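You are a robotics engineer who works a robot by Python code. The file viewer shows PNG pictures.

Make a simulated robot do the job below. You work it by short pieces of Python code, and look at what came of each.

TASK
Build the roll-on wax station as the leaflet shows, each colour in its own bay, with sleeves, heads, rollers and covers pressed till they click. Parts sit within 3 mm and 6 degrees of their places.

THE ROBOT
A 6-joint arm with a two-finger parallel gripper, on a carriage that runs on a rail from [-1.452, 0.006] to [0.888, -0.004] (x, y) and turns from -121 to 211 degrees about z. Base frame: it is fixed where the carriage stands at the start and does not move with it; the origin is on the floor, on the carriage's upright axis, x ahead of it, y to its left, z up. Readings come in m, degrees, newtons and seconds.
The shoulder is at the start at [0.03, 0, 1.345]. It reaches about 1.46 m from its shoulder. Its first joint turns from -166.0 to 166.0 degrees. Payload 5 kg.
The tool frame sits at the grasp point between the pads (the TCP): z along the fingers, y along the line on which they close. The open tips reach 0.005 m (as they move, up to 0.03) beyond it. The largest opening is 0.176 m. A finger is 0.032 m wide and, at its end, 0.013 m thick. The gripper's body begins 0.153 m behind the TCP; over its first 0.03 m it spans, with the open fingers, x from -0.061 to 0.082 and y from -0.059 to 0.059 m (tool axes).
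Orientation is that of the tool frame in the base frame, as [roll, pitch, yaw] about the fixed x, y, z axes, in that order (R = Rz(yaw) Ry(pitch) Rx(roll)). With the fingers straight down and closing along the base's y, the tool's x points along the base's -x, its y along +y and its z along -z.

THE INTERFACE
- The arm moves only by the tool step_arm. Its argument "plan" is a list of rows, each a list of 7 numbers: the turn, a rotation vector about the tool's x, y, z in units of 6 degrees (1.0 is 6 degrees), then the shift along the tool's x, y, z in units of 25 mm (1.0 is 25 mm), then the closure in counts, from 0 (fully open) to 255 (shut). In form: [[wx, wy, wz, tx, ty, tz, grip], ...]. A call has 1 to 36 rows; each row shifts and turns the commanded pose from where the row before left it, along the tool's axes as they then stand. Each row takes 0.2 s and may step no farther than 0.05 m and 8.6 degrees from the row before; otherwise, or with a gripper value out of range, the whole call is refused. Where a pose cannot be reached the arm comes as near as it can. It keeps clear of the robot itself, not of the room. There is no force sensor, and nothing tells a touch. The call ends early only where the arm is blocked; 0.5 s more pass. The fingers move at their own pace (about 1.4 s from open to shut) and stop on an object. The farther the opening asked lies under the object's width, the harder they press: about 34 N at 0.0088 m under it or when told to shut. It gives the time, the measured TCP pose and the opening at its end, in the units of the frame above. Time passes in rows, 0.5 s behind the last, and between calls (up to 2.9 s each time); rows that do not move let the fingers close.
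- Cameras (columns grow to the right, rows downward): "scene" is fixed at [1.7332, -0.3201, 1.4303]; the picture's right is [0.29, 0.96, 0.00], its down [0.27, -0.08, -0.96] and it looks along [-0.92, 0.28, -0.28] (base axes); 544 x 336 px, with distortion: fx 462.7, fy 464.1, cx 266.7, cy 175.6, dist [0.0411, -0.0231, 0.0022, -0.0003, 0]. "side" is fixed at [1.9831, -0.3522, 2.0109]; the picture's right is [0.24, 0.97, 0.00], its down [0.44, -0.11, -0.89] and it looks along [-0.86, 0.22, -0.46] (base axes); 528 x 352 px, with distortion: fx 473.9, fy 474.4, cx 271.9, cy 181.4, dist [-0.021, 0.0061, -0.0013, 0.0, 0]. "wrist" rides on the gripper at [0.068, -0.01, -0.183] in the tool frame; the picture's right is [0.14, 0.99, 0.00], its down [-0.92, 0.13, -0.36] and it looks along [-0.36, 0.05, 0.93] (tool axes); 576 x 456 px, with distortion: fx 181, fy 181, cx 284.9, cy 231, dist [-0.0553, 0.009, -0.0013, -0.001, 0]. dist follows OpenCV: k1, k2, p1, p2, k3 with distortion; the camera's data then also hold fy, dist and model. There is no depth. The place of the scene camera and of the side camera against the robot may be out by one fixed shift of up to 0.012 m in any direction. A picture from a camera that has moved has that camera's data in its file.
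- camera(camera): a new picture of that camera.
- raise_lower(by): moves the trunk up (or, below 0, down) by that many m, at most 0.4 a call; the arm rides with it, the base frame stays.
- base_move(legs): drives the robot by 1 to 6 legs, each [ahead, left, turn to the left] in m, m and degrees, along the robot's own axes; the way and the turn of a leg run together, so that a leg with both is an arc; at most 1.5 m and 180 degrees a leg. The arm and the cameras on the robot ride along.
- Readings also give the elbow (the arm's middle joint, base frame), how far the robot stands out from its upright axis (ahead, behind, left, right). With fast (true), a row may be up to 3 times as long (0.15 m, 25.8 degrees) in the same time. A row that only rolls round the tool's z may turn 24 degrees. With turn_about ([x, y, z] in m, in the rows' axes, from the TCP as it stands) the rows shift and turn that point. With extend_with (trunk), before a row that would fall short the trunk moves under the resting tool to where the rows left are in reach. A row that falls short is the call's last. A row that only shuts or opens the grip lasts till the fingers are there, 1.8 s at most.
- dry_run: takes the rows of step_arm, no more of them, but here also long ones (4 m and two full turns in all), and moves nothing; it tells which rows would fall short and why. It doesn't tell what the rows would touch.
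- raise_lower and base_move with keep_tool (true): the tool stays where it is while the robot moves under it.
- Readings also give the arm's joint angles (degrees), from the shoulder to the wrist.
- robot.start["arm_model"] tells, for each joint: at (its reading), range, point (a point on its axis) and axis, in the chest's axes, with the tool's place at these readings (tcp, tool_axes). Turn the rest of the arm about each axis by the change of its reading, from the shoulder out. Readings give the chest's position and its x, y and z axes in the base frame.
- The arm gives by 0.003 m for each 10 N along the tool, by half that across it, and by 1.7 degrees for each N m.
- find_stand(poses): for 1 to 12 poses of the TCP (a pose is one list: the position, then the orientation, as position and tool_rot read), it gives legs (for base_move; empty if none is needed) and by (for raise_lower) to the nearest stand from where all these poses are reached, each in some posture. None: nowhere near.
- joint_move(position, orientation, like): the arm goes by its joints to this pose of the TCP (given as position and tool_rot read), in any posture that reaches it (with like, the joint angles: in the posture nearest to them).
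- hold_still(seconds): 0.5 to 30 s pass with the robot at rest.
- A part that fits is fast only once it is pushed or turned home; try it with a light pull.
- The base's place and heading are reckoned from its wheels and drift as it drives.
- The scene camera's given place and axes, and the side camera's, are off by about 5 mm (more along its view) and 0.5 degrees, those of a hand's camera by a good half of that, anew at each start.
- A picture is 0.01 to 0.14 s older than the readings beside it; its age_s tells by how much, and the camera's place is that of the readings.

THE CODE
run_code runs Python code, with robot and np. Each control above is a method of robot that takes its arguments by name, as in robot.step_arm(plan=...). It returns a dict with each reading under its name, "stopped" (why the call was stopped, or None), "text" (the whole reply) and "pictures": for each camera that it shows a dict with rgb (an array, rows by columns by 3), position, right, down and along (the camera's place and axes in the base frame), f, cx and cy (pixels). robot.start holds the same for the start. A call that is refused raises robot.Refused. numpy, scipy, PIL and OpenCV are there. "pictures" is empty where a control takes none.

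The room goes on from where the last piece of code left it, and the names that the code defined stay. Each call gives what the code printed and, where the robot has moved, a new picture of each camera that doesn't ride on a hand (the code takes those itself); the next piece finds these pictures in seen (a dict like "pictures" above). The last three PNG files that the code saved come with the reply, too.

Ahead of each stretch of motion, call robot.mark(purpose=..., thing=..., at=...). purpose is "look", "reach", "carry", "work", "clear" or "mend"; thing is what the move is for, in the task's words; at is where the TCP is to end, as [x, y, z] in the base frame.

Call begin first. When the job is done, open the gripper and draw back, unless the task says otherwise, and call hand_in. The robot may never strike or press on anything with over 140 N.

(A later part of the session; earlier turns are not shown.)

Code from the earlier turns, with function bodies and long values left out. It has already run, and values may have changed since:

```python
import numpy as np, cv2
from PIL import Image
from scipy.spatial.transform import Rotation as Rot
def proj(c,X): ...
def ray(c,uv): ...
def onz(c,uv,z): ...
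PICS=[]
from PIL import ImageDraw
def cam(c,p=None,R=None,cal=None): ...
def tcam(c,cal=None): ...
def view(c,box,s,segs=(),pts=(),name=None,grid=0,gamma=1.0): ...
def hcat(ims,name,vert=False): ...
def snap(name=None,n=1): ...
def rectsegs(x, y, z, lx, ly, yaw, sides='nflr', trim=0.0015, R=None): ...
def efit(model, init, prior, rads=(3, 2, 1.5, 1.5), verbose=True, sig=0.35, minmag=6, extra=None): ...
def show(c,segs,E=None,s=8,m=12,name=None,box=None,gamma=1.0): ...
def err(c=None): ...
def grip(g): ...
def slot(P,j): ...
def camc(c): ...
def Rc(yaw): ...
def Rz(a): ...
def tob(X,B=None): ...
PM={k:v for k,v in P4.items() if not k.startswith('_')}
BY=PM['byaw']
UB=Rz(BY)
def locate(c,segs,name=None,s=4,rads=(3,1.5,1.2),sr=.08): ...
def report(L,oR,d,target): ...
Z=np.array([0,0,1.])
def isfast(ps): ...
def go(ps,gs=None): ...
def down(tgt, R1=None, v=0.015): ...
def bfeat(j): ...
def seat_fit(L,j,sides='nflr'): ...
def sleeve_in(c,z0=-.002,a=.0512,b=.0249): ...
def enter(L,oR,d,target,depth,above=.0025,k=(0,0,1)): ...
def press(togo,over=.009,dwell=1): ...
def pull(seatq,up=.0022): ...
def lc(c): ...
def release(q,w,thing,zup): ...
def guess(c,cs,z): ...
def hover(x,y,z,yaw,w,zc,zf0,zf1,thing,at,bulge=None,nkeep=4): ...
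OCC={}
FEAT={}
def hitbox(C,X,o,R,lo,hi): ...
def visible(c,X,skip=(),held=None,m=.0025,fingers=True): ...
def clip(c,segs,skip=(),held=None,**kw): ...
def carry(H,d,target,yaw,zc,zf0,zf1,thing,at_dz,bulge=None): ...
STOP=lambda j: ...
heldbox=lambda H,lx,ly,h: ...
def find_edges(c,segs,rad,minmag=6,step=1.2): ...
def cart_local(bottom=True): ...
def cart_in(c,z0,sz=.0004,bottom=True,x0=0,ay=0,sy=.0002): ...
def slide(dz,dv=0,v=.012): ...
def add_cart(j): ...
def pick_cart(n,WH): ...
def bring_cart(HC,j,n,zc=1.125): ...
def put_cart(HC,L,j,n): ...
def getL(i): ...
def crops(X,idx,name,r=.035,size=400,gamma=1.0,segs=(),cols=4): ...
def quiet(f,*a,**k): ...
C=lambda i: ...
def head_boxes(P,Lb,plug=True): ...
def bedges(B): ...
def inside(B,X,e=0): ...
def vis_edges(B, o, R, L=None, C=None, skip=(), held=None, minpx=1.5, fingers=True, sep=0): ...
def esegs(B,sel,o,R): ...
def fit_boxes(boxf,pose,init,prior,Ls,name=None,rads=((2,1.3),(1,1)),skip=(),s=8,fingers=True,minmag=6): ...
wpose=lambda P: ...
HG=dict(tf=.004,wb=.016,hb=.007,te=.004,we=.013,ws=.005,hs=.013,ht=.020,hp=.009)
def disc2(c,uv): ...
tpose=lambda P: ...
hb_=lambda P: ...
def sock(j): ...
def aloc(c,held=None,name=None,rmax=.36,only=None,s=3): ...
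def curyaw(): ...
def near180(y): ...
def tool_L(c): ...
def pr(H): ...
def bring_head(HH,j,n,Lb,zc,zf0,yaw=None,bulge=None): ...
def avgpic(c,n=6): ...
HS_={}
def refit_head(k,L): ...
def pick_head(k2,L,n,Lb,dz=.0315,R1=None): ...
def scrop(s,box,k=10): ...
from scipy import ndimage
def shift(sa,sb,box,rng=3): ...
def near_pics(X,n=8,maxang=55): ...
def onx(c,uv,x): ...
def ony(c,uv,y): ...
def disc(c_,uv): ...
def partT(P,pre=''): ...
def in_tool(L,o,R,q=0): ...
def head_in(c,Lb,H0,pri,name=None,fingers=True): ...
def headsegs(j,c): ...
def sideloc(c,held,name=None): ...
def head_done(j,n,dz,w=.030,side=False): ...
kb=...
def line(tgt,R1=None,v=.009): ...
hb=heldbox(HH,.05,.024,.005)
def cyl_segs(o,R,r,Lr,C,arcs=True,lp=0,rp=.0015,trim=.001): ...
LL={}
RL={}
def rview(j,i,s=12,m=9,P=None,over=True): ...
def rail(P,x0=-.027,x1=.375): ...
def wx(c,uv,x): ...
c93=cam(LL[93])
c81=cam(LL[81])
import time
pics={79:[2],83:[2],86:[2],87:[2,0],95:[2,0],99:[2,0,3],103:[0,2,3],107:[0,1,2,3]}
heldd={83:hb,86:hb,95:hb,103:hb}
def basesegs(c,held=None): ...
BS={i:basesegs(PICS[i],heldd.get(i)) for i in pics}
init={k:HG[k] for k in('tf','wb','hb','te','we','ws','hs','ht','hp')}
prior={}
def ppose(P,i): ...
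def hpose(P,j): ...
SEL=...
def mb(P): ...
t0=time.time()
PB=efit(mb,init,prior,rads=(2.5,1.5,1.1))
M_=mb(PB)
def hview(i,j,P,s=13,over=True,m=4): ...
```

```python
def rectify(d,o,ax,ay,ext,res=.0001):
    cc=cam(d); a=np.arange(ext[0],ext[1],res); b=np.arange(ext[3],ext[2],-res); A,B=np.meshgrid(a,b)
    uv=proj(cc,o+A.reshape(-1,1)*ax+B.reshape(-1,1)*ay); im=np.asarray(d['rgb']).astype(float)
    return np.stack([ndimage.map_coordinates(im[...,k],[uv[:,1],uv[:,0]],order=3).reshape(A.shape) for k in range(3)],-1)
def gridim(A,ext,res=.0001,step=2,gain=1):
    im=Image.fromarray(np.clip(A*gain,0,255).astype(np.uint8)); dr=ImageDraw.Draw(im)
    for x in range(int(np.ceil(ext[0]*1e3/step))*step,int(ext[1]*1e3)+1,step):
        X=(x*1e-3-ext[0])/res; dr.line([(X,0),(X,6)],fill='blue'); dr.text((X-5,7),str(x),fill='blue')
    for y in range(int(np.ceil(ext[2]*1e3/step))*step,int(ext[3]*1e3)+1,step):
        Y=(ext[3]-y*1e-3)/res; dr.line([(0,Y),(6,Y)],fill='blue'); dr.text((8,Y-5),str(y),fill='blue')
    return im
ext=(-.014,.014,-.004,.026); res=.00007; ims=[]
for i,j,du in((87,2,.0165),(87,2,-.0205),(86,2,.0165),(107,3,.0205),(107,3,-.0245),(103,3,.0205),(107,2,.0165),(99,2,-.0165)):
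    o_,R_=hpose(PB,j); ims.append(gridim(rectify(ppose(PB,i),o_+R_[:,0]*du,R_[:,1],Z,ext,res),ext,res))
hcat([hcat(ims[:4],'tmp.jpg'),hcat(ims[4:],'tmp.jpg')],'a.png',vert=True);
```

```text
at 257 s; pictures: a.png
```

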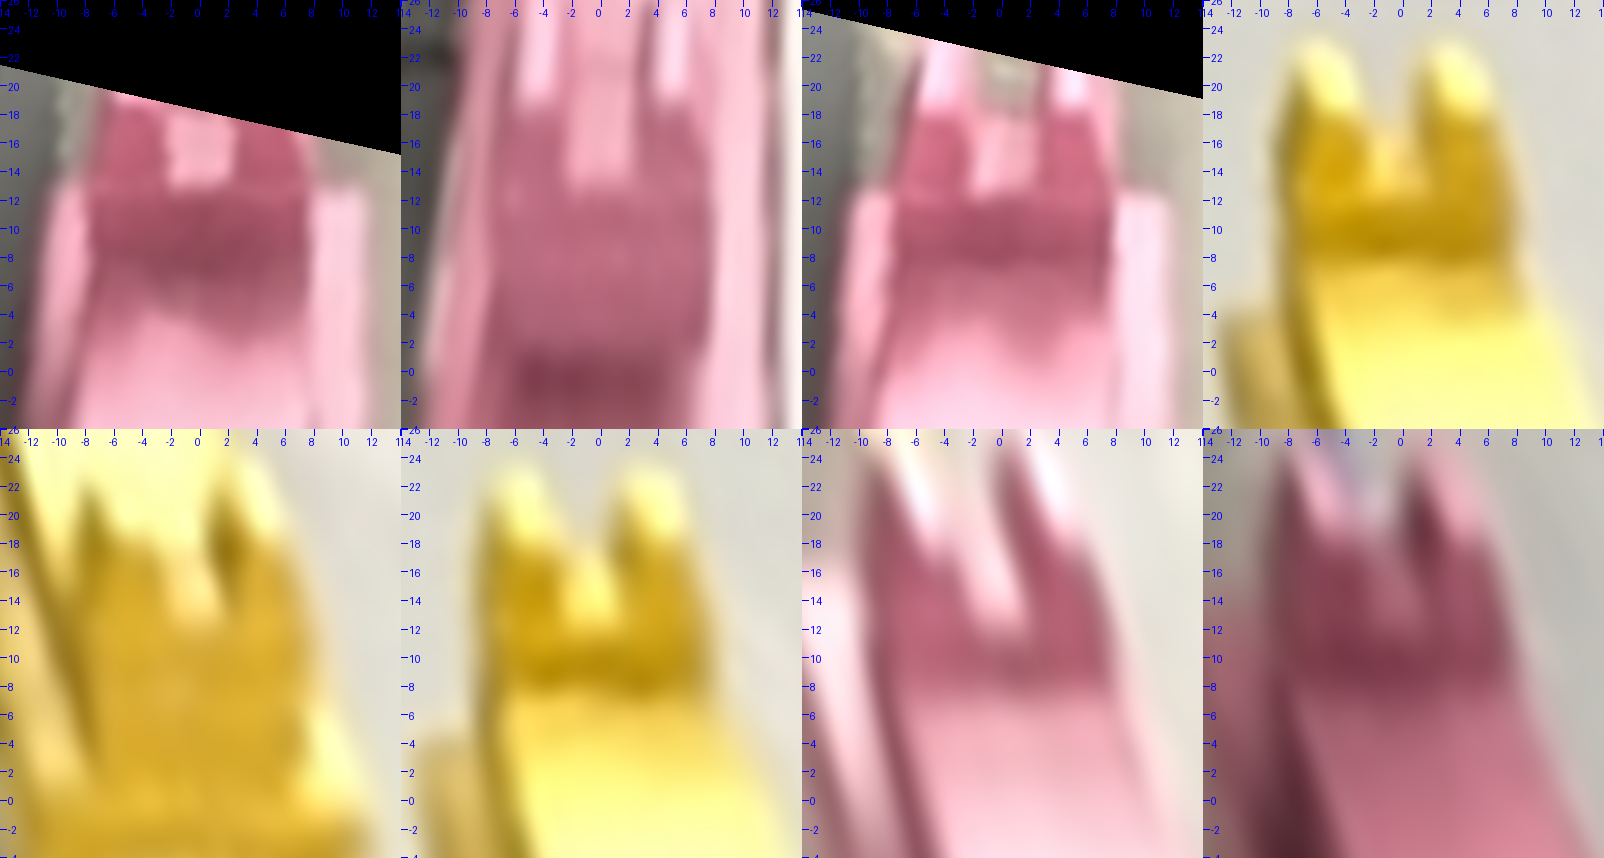

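```python
ext=(-.022,.022,-.06,.024); res=.00012; ims=[]
for i,j,du in((107,3,-.025),(103,3,-.025),(107,2,-.025),(87,2,-.025),(99,2,.025),(107,0,.025),(99,0,.025)):
    o_,R_=hpose(PB,j); o_=o_.copy(); o_[2]=1.004; ims.append(gridim(rectify(ppose(PB,i),o_+R_[:,0]*du,R_[:,1],Z,ext,res),ext,res,4))
hcat([hcat(ims[:4],'tmp.jpg'),hcat(ims[4:],'tmp.jpg')],'a.png',vert=True)
s=robot.camera(camera='scene')['pictures']['scene']; scrop(s,(372,175,482,250),14).save('b.png')
```

```text
at 257 s; pictures: a.png, b.png
```

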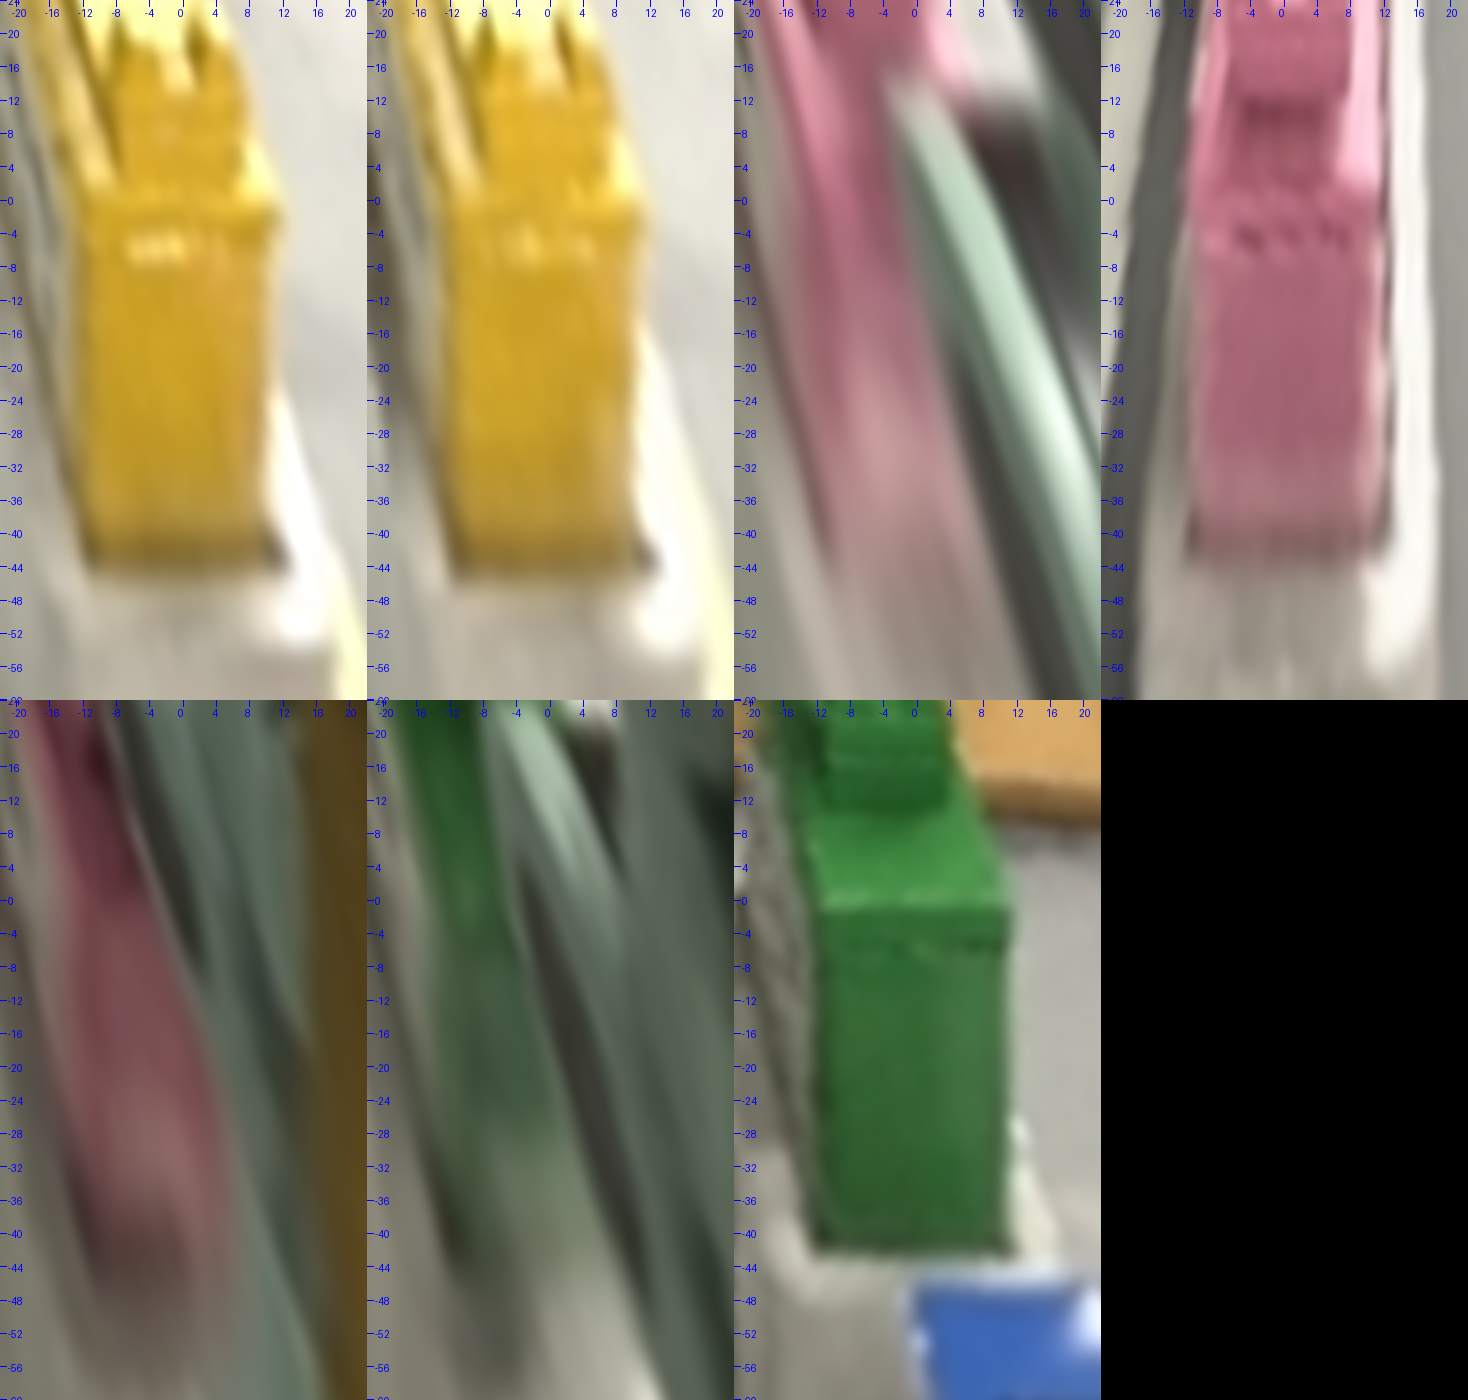

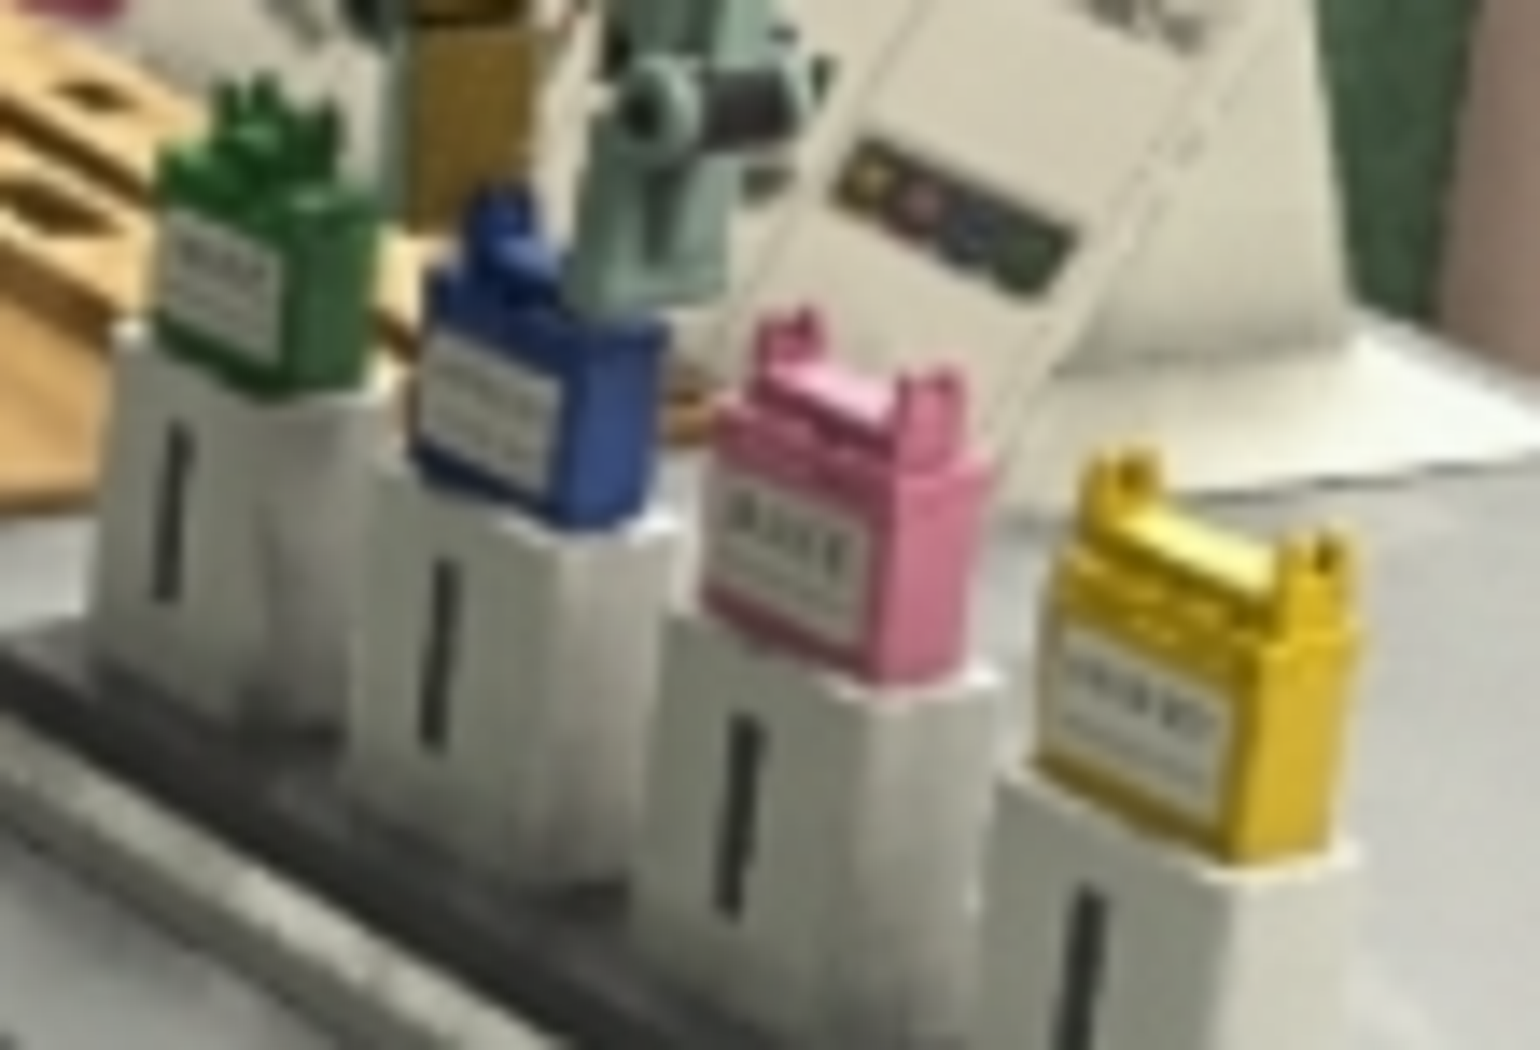

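```python
HG2=dict(tf=.0045,wb=.016,hb=.008,te=.004,we=.0135,ws=.0056,hs=.0123,ht=.0183,hp=.012)
def head_boxes2(P,Lb):
    b=[(-.025,.025,-.012,.012,-P['tf'],0),(-Lb/2,Lb/2,-P['wb']/2,P['wb']/2,0,P['hb'])]
    for s in(-1,1):
        x0,x1=sorted((s*Lb/2,s*(Lb/2-P['te']))); b.append((x0,x1,-P['wb']/2,P['wb']/2,P['hb'],P['hs']))
        b+=[(x0,x1,-P['we']/2,-P['ws']/2,P['hs'],P['ht']),(x0,x1,P['ws']/2,P['we']/2,P['hs'],P['ht'])]
    return np.array(b)
Ls=[LL[88],LL[89],getL(65),getL(64),getL(37),getL(22),getL(21),getL(36),getL(51)]
sv=dict(OCC); OCC.clear()
for z0 in(.8699,.873):
    ky=fit_boxes(lambda P:head_boxes2(P,.049),wpose,dict(HG2,x=.095,y=.5591,z=z0,yaw=-10.8),dict(x=.001,y=.001,z=.003,yaw=1,hb=.001,ht=.001,tf=.001),Ls,'a.png',s=10)
    print('block top',ky['z']+ky['hb'],'prong top',ky['z']+ky['ht'])
for z0 in(.8642,.867):
    kb2=fit_boxes(lambda P:head_boxes2(P,.033),tpose,dict(HG2,x=kb['x'],y=kb['y'],z=z0+.0015,yaw=6.7,tx=-2,ty=-6.5),dict(x=.001,y=.001,z=.003,yaw=1,hb=.001,ht=.001,tf=.001,tx=2,ty=2),[getL(36),getL(37),getL(50),getL(51),LL[100],LL[101],LL[93]],'b.png',s=10)
OCC.update(sv)
```

```text
n 1961 med px 0.25 x=0.0947(0.0000) y=0.5590(0.0000) z=0.8675(0.0002) yaw=-10.8060(0.1169) hb=0.0104(0.0002) ht=0.0214(0.0003) tf=0.0017(0.0003)
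block top 0.8778980391251755 prong top 0.888961678168121
n 1980 med px 0.26 x=0.0947(0.0000) y=0.5590(0.0000) z=0.8681(0.0002) yaw=-10.7965(0.1160) hb=0.0098(0.0002) ht=0.0209(0.0003) tf=0.0022(0.0003)
block top 0.8779067398855152 prong top 0.8890103892531266
n 1246 med px 0.29 x=-0.0563(0.0001) y=0.4059(0.0000) z=0.8655(0.0001) yaw=6.9430(0.1595) hb=0.0081(0.0002) ht=0.0188(0.0002) tf=0.0049(0.0002) tx=-1.8667(0.2697) ty=-6.5932(0.2584)
n 1242 med px 0.29 x=-0.0563(0.0001) y=0.4059(0.0000) z=0.8655(0.0001) yaw=6.9454(0.1611) hb=0.0081(0.0002) ht=0.0188(0.0002) tf=0.0049(0.0002) tx=-1.8201(0.2704) ty=-6.6085(0.2595)
at 257 s; pictures: a.png, b.png
```

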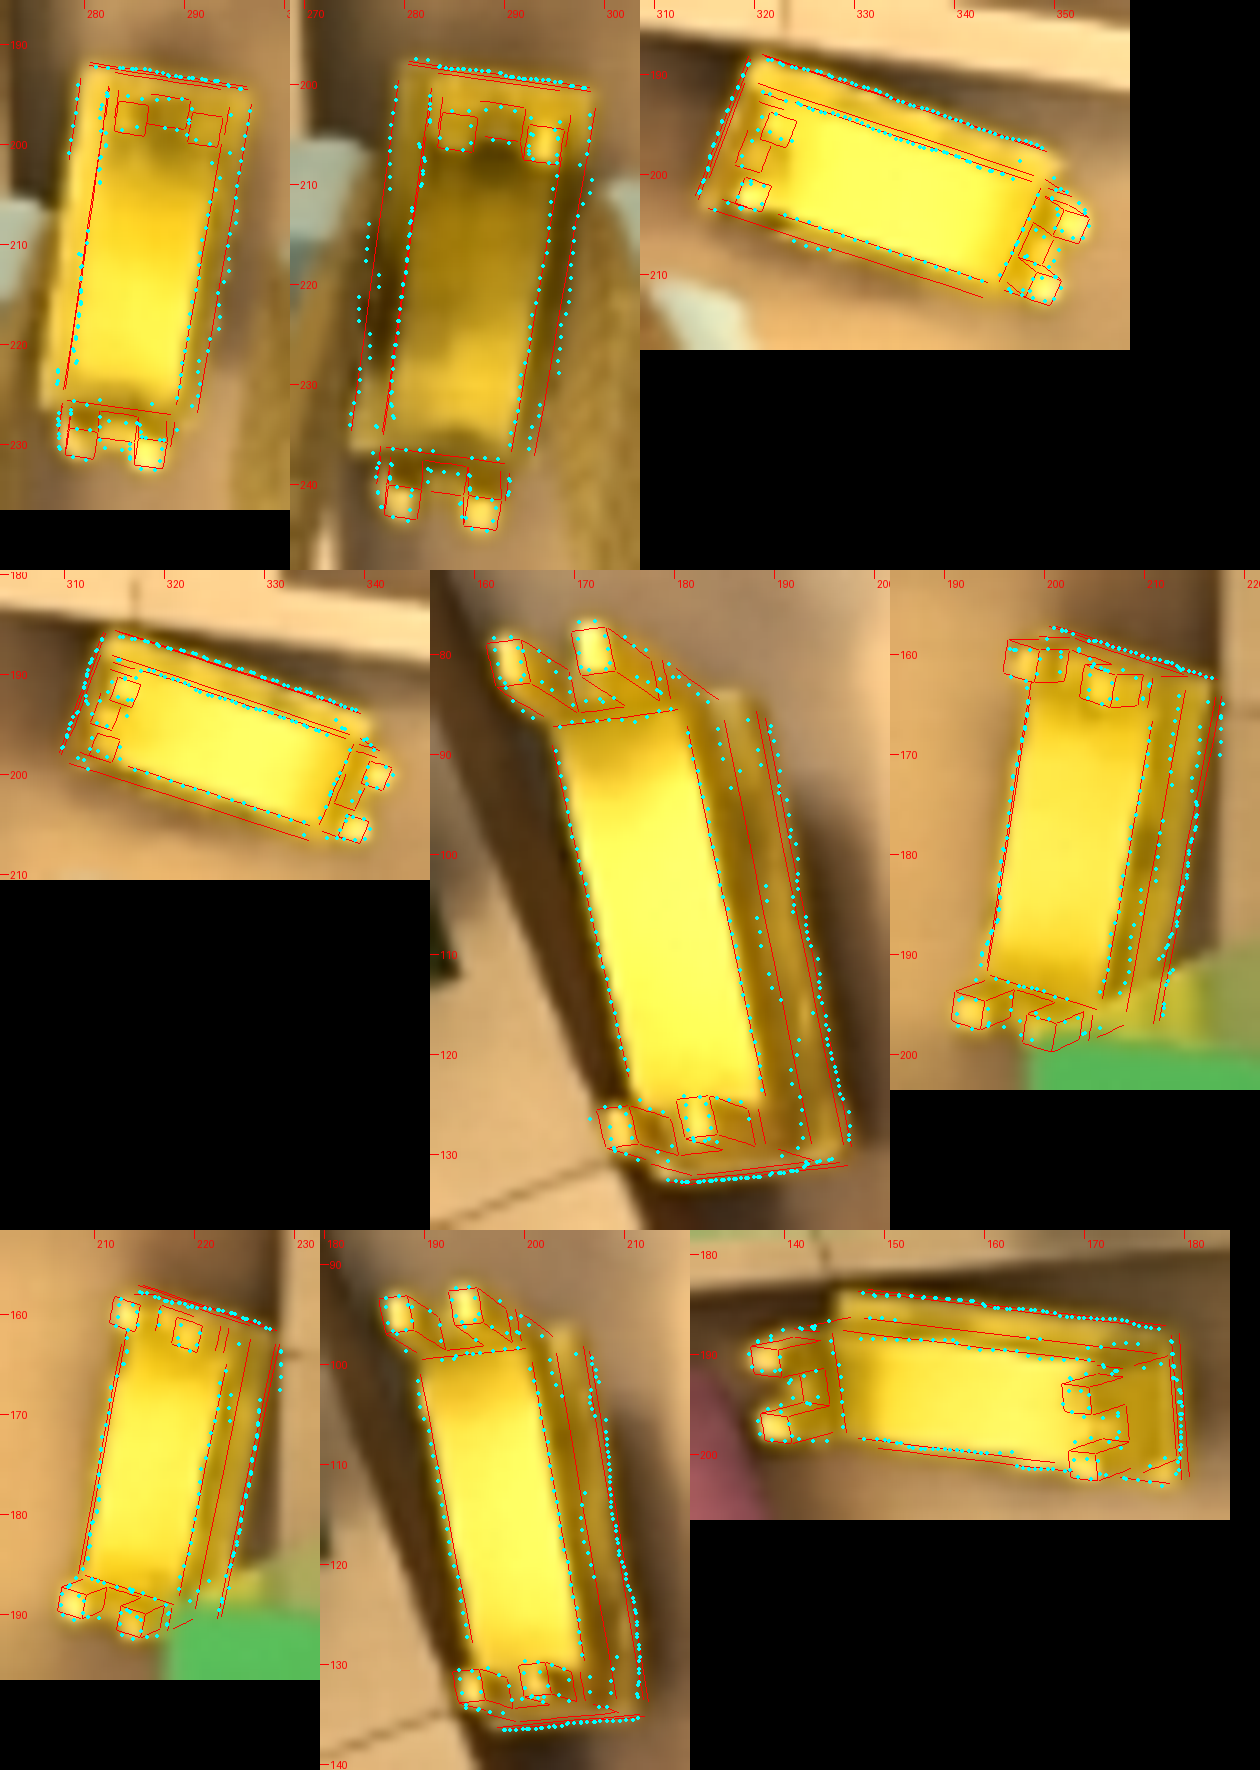

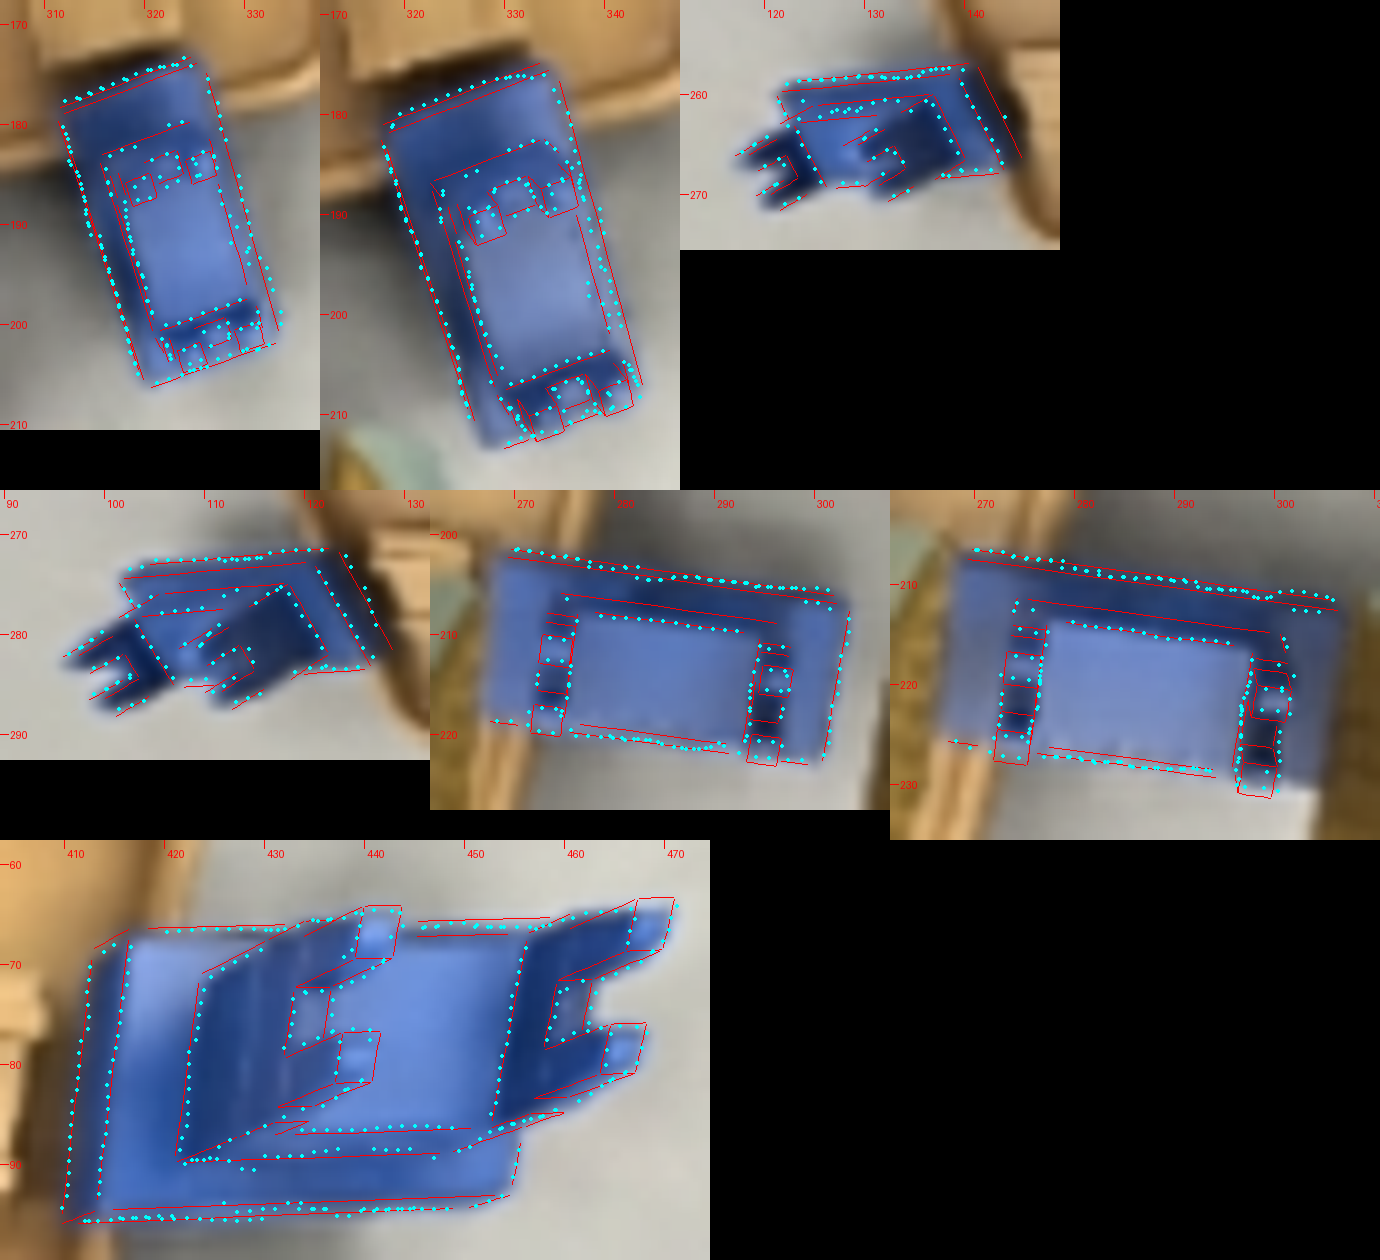

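```python
HG2=dict(tf=.005,wb=.016,hb=.008,te=.004,we=.0135,ws=.0056,hs=.0124,ht=.0188,hp=.01); LB=[.025,.033,.041,.049]
init={k:v for k,v in PB.items() if k[0] in '_xy' and k!='_E'}; init['z']=1.003; prior={'z':.002}
for j in range(4): prior.update({f'x{j}':.001,f'y{j}':.001,f'yaw{j}':.5})
for i in pics:
    for k in 'xyzabc': init[f'_{k}{i}']=0.; prior[f'_{k}{i}']=.0011 if k in 'xyz' else .08
def hpose(P,j): return np.array([P[f'x{j}'],P[f'y{j}'],P['z']]),Rz(P[f'yaw{j}'])
BX=[head_boxes2(HG2,LB[j]) for j in range(4)]; BE=[bedges(B) for B in BX]
SEL={(i,j):vis_edges(BX[j],*hpose(init,j),PICS[i],skip=(f'hd{j}',f'ct{j}'),held=heldd.get(i)) for i in pics for j in pics[i] if np.linalg.norm(PICS[i]['p'][:2]-sock(j)[:2])<.28}
def mb(P):
    Ew=[]
    for j in range(4):
        o_,R_=hpose(P,j); Ew.append(BE[j]@R_.T+o_)
    return [(cam(ppose(P,i)),BS[i]+[(Ew[j][k,0]+a*(Ew[j][k,1]-Ew[j][k,0]),Ew[j][k,0]+b*(Ew[j][k,1]-Ew[j][k,0])) for j in pics[i] if (i,j) in SEL for k,a,b in SEL[i,j]]) for i in pics]
PB=efit(mb,init,prior,rads=(2.5,1.5,1.1))
for i in pics: print(i,np.round([PB[f'_{k}{i}']*1e3 for k in 'xyz'],2),np.round([PB[f'_{k}{i}'] for k in 'abc'],2))
for j in range(4): print(j,np.round(UB.T@(hpose(PB,j)[0]-slot(PM,j))*1e3,2),np.round(UB.T@(hpose(PB,j)[0]-wpose(HS_[j])[0])*1e3,2))
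```

```text
n 5144 med px 0.24 z=1.0037(0.0003) x0=0.5652(0.0002) y0=0.4493(0.0001) yaw0=6.5686(0.2074) x1=0.6520(0.0002) y1=0.4589(0.0001) yaw1=6.1230(0.3580) x2=0.7388(0.0001) y2=0.4677(0.0001) yaw2=6.1143(0.1194) x3=0.8268(0.0002) y3=0.4775(0.0001) yaw3=5.7637(0.1545)
79 [-1.01  1.11  1.58] [-0.09  0.01  0.02]
83 [-1.53  1.25  1.29] [-0.12 -0.02  0.06]
86 [-0.46  1.08  1.62] [-0.09 -0.07 -0.07]
87 [-1.4  -1.05  1.67] [-0.14  0.01 -0.05]
95 [-0.32  0.89  1.02] [ 0.11  0.07 -0.08]
99 [-0.42 -0.22  0.85] [ 0.08  0.05 -0.12]
103 [ 0.47 -0.43 -0.19] [ 0.2   0.04 -0.06]
107 [-0.73  0.41  1.64] [ 0.23  0.08 -0.02]
0 [  1.13   0.36 120.04] [1.1  0.06 3.73]
1 [  0.35   0.58 120.04] [ 0.53 -0.21  3.67]
2 [ -0.46   0.04 120.04] [0.28 0.39 3.8 ]
3 [ -0.     0.29 120.04] [-0.   -0.08  3.93]
at 257 s; pictures: none, as the robot has not moved
```

```python
HZ=float(PB['z']); FK={j:dict(x=PB[f'x{j}'],y=PB[f'y{j}'],z=HZ,yaw=PB[f'yaw{j}']) for j in range(4)}
for j in range(4):
    OCC[f'hd{j}']=(np.array([FK[j]['x'],FK[j]['y'],HZ+.019]),UB,LB[j],.016,.02); OCC[f'ct{j}']=(np.array([FK[j]['x'],FK[j]['y'],HZ]),UB,.05,.024,.045)
LR=[.016,.024,.032,.040]; NM=['green','blue','pink','yellow']; ZR=.8672; AX=.0144
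def rpose(P): return np.array([P['x'],P['y'],P['z']]),Rz(P['yaw'])
def fit_roller(j,Ls,init,name=None,pri=None):
    cs=[camc(L_) for L_ in Ls]; init={k:v for k,v in init.items() if k!='_E'}; pri=pri or dict(x=.002,y=.002,yaw=.3,r=.0005,Lr=.0005); init.update(z=ZR,r=.006,Lr=LR[j])
    keep=[[bool(visible(L_,np.array([(s_[0]+s_[1])/2]),skip=tuple(OCC))[0]) for s_ in cyl_segs(*rpose(init),.006,LR[j],c_['position'])] for L_,c_ in zip(Ls,cs)]
    m=lambda P:[(c_,[s_ for s_,k_ in zip(cyl_segs(*rpose(P),P['r'],P['Lr'],c_['position']),kp) if k_]) for c_,kp in zip(cs,keep)]
    P=efit(m,init,pri,rads=(2,1.5,1.2))
    if name: hcat([show(c_,sg,e,s=12,m=7) for (c_,sg),e in zip(m(P),P['_E'])],name)
    return P
RL[2]=fit_roller(2,[LL[i] for i in (93,92,89,88,58,81,80)],dict(RL[2],yaw=-.15)); RL[3]=fit_roller(3,[LL[i] for i in (81,80,44,12,58)],dict(RL[3],yaw=-.15))
k=RL[3]
WH=hover(k['x'],k['y'],ZR+.053,180-.15,.026,1.078,1.068,.96,'yellow roller',[k['x'],k['y'],ZR+.0233],nkeep=4)
L=aloc(WH,name='a.png'); k2=fit_roller(3,[L],k,'d.png')
```

```text
n 377 med px 0.39 x=0.2245(0.0001) y=0.4075(0.0001) yaw=-0.2893(0.2290) r=0.0055(0.0001) Lr=0.0322(0.0002)
n 259 med px 0.23 x=0.3244(0.0001) y=0.4076(0.0001) yaw=-0.0964(0.2283) r=0.0059(0.0001) Lr=0.0403(0.0002)
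t 261.6 cmd [0.3253 0.408  0.9207] err mm [0.2 0.5 0.3] rot err [-0.   -0.2   0.35] g 217.0 w 0.0264 stop None
20 [-4.2, 50.7, 0.0, 127.1, -4.3, 2.3, -36.8]
pic 108 hover yellow roller p [0.3261 0.4083 0.9193] -cmd mm [ 0.8  0.4 -1.4] rot [ 0.1  -0.3   0.33] w 0.0264
n 253 med px 0.11 x=-0.0011(0.0002) y=-0.0002(0.0002) z=0.0013(0.0003) a=-0.0801(0.0595) b=0.0030(0.0600) c=0.0011(0.0522)
  located: true-cmd mm [-0.31  0.17 -0.09]
n 61 med px 0.17 x=0.3248(0.0003) y=0.4077(0.0001) yaw=-0.1684(0.2819) r=0.0055(0.0001) Lr=0.0403(0.0004)
at 262 s; pictures: scene, side, a.png, d.png
```

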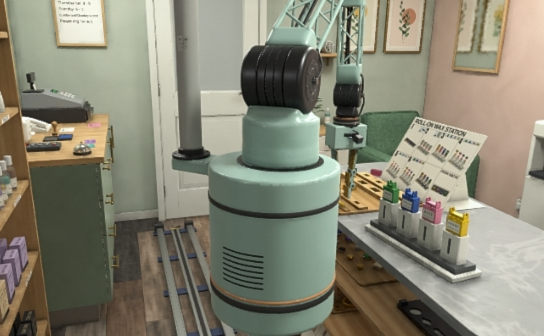

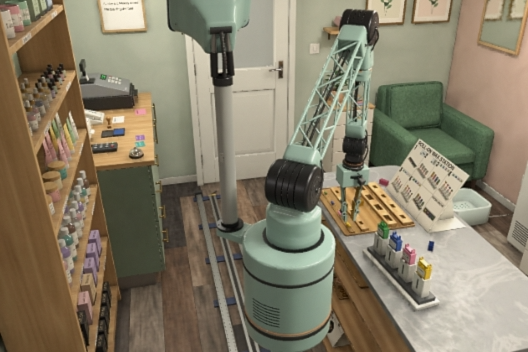

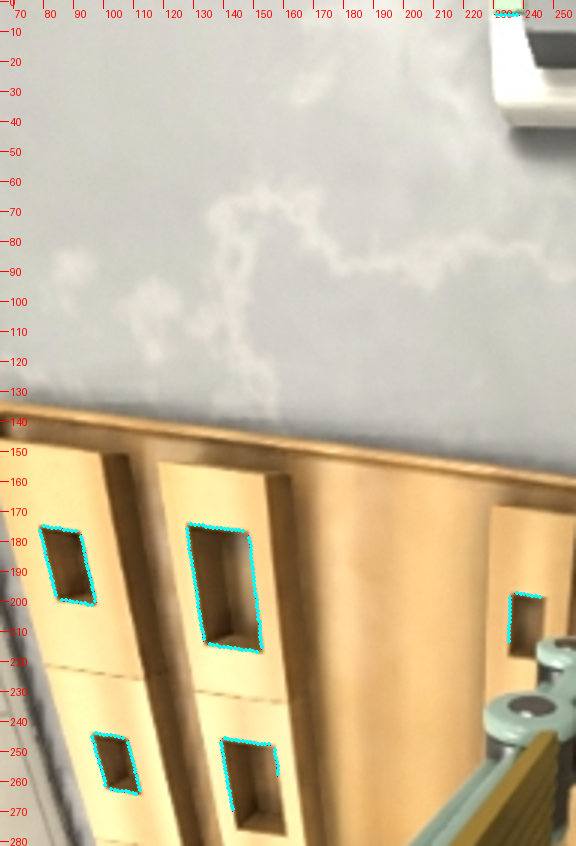

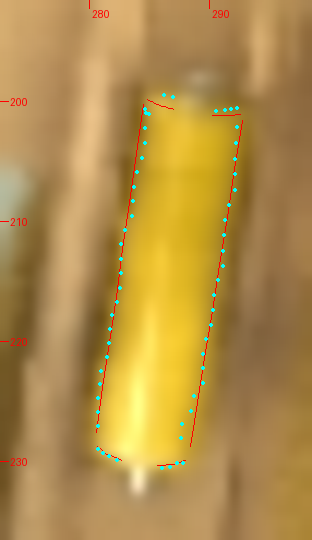

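```python
def roller_in(c,j,H0,pri,name=None,closed=False):
    cc=tcam(camc(c) and c); cc['_f']=c['_f']; H0={k:v for k,v in H0.items() if k!='_E'}; H0.setdefault('r',.006); H0.setdefault('Lr',LR[j]); H0.setdefault('q',0)
    def sgs(P):
        o_,R_=partT(P); sg=cyl_segs(o_,R_,P['r'],P['Lr'],cc['position']); return sg[2:] if closed else sg
    P=efit(lambda P:[(cc,sgs(P))],H0,pri,rads=(1.8,1.3,1.1))
    if name: show(cc,sgs(P),P['_E'][0],s=14,m=8,name=name)
    return P
o,R=rpose(dict(k2,x=(k2['x']+k['x'])/2)); t=o+Z*.0233; e0=err(L)[2]
go(down(t-err(L),Rc(180-.15),v=.009))
c0=snap('around yellow roller'); L=aloc(c0); H0=in_tool(L,o,R); pr(H0); print('resist',(err(L)[2]-e0)*1e3)
H1=roller_in(c0,3,H0,dict(x=.001,y=.001,r=.0005,Lr=.0005),'a.png'); pr(H1)
```

```text
t 263.0 cmd [0.3249 0.4075 0.8906] err mm [-1.4  1.6 -0.7] rot err [-0.1  -0.1   0.35] g 217.0 w 0.0264 stop None
pic 109 around yellow roller p [0.3247 0.4098 0.8906] -cmd mm [-0.2  2.3  0.1] rot [-0.01 -0.2   0.35] w 0.0264
n 275 med px 0.09 x=-0.0008(0.0002) y=-0.0015(0.0002) z=-0.0002(0.0004) a=-0.0687(0.0608) b=0.0502(0.0570) c=-0.0347(0.0484)
  located: true-cmd mm [-1.09  0.8  -0.13]
  in tool {'x': 0.71, 'y': 0.64, 'z': 23.26, 'ax': -0.02, 'ay': -0.15, 'az': 0.23}
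resist -0.040680351986122076
n 63 med px 0.14 x=0.0007(0.0003) y=0.0004(0.0001) r=0.0055(0.0001) Lr=0.0401(0.0004)
  in tool {'x': 0.66, 'y': 0.44, 'z': 23.26, 'ax': -0.02, 'ay': -0.15, 'az': 0.23}
at 263 s; pictures: scene, side, a.png
```

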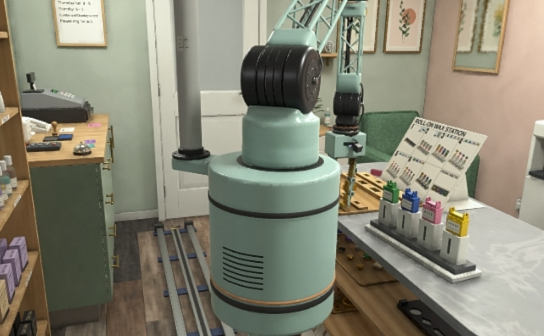

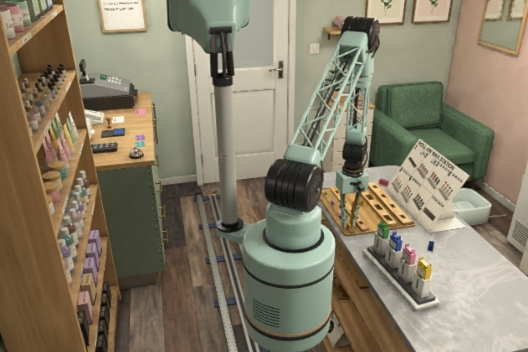

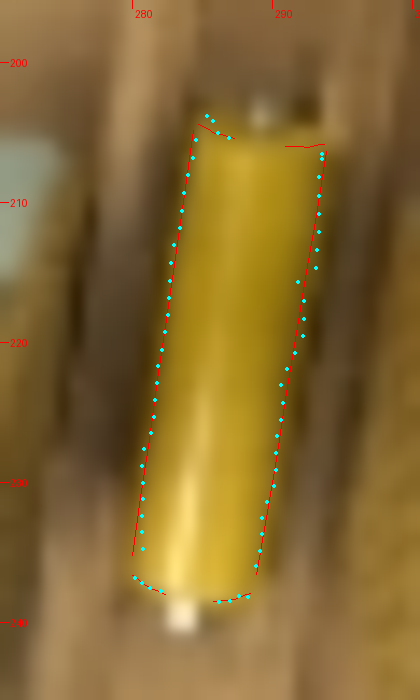

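```python
grip(255); c=snap('held yellow roller'); print(c['w']); L=aloc(c)
H2=roller_in(c,3,dict(H1,y=0,az=0,r=.006,Lr=.04),dict(x=.001,y=.0005),'a.png',closed=True); pr(H2)
hcat([view(c0,(265,192,310,250),13),view(c,(265,192,310,250),13)],'b.png');
```

```text
t 263.7 cmd [0.3249 0.4075 0.8906] err mm [-0.9  0.9  1.2] rot err [-0.1  -0.    0.35] g 255 w 0.0116 stop None
pic 110 held yellow roller p [0.3236 0.4069 0.891 ] -cmd mm [-1.3 -0.6  0.5] rot [ 0.06 -0.03  0.34] w 0.0116
0.0116
n 305 med px 0.1 x=0.0004(0.0002) y=0.0012(0.0002) z=-0.0001(0.0003) a=-0.0812(0.0599) b=-0.0149(0.0557) c=-0.0113(0.0455)
  located: true-cmd mm [-0.95  0.63  0.38]
n 11 med px 0.18 x=0.0010(0.0003) y=0.0002(0.0004)
  in tool {'x': 0.96, 'y': 0.2, 'z': 23.26, 'ax': -0.02, 'ay': -0.15, 'az': 0.0}
at 264 s; pictures: scene, side, a.png, b.png
```

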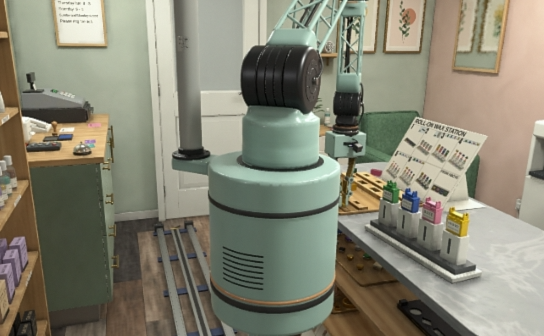

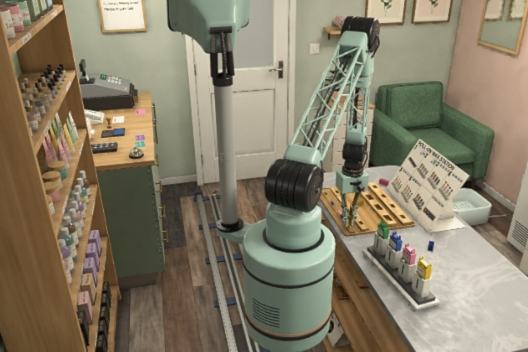

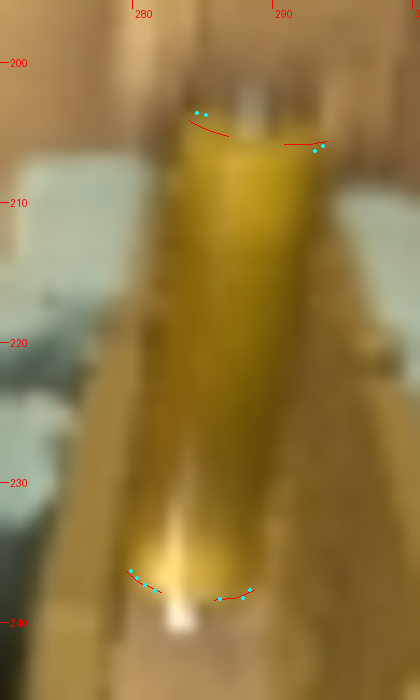

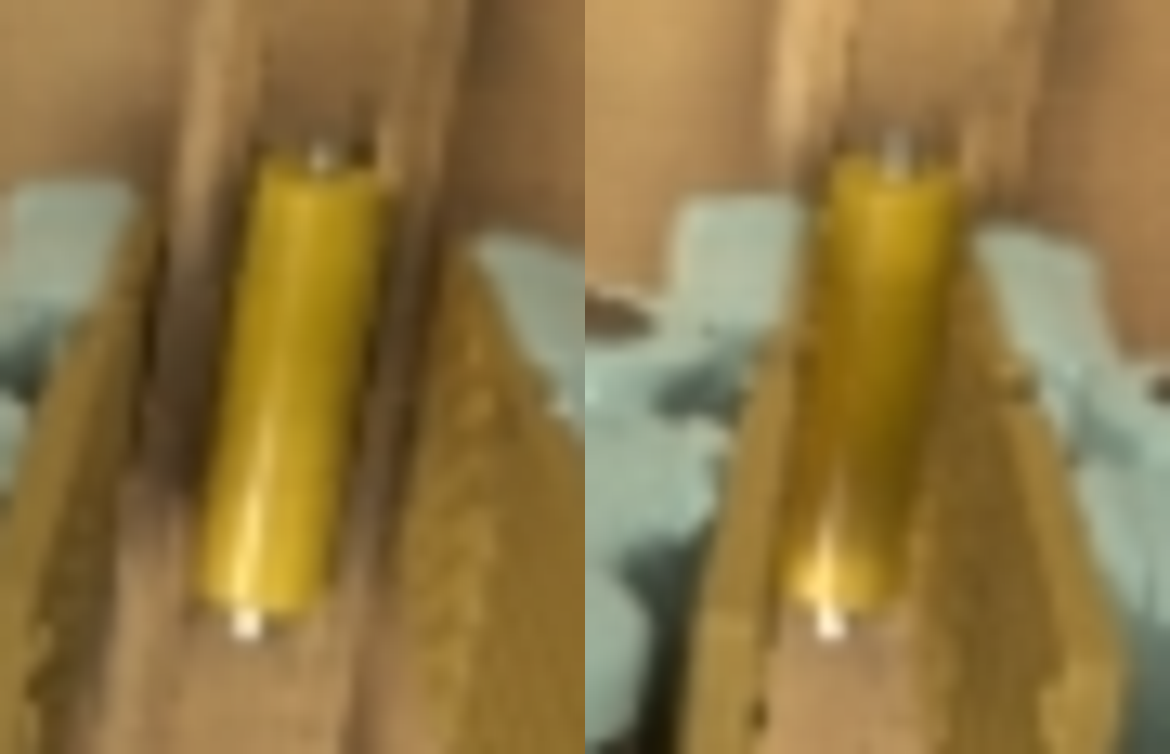

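```python
def seat(j): return np.array([FK[j]['x'],FK[j]['y'],HZ+AX])
def fsegs(j,c,held=None,skip=()):
    o_,R_=wpose(FK[j]); return esegs(BX[j],vis_edges(BX[j],o_,R_,c,skip=(f'hd{j}',f'ct{j}')+skip,held=held),o_,R_)
def bloc(c,held=None,name=None,but=(),s=5):
    segs=basesegs(c,held)
    for j in range(4):
        if j not in but and f'cv{j}' not in OCC and np.linalg.norm(seat(j)[:2]-c['p'][:2])<.28: segs+=fsegs(j,c,held)
    return locate(c,segs,name,s=s,rads=(3,1.5,1.2),sr=.12)
def rbox(H,j):
    o_,R_=partT(H); return (o_+R_[:,2]*.005,R_,LR[j]+.004,.010,.010)
HR=dict(H2,x=.0008,y=0,z=.0235,ax=0,az=0)
WP=carry(HR,0,seat(3)+Z*.0145,FK[3]['yaw']+180,1.08,.92,1.072,'yellow roller',.0145,bulge=(0,.05))
L=bloc(WP,rbox(HR,3),'a.png'); report(L,partT(HR),0,seat(3))
def overlay(L,H,j,s=13,box=(262,185,312,255)):
    o_,R_=partT(H); o_,R_=L['p']+L['R']@o_,L['R']@R_; cc=cam(L); of,Rf=wpose(FK[j])
    sg=[(*s_,'blue') for s_ in cyl_segs(o_,R_,.006,LR[j],cc['position'],lp=.0045,rp=.002)]+esegs(BX[j],vis_edges(BX[j],of,Rf,C=cc['position']),of,Rf)
    return hcat([view(cc,box,s,sg),view(cc,box,s)],'c.png')
overlay(L,HR,3);
```

```text
t 268.8 cmd [0.8274 0.4747 1.0557] err mm [0.8 4.8 1.5] rot err [-0.11  0.1   0.34] g 255 w 0.0116 stop None
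23 [51.7, 34.1, 0.0, 143.6, 3.2, 2.4, -106.0]
pic 111 pre yellow roller p [0.8282 0.4809 1.0559] -cmd mm [0.8 6.2 0.2] rot [0.03 0.01 0.32] w 0.0116
n 148 med px 0.24 x=0.0017(0.0003) y=-0.0005(0.0002) z=0.0002(0.0007) a=-0.1657(0.0872) b=-0.0344(0.1168) c=-0.0427(0.0697)
  located: true-cmd mm [2.48 5.7  0.34]
  part - target (u,v,z) mm [ 4.28  2.55 14.4 ] tilt/yaw deg [-0.04  0.13 -0.23]
at 269 s; pictures: scene, side, a.png, c.png
```

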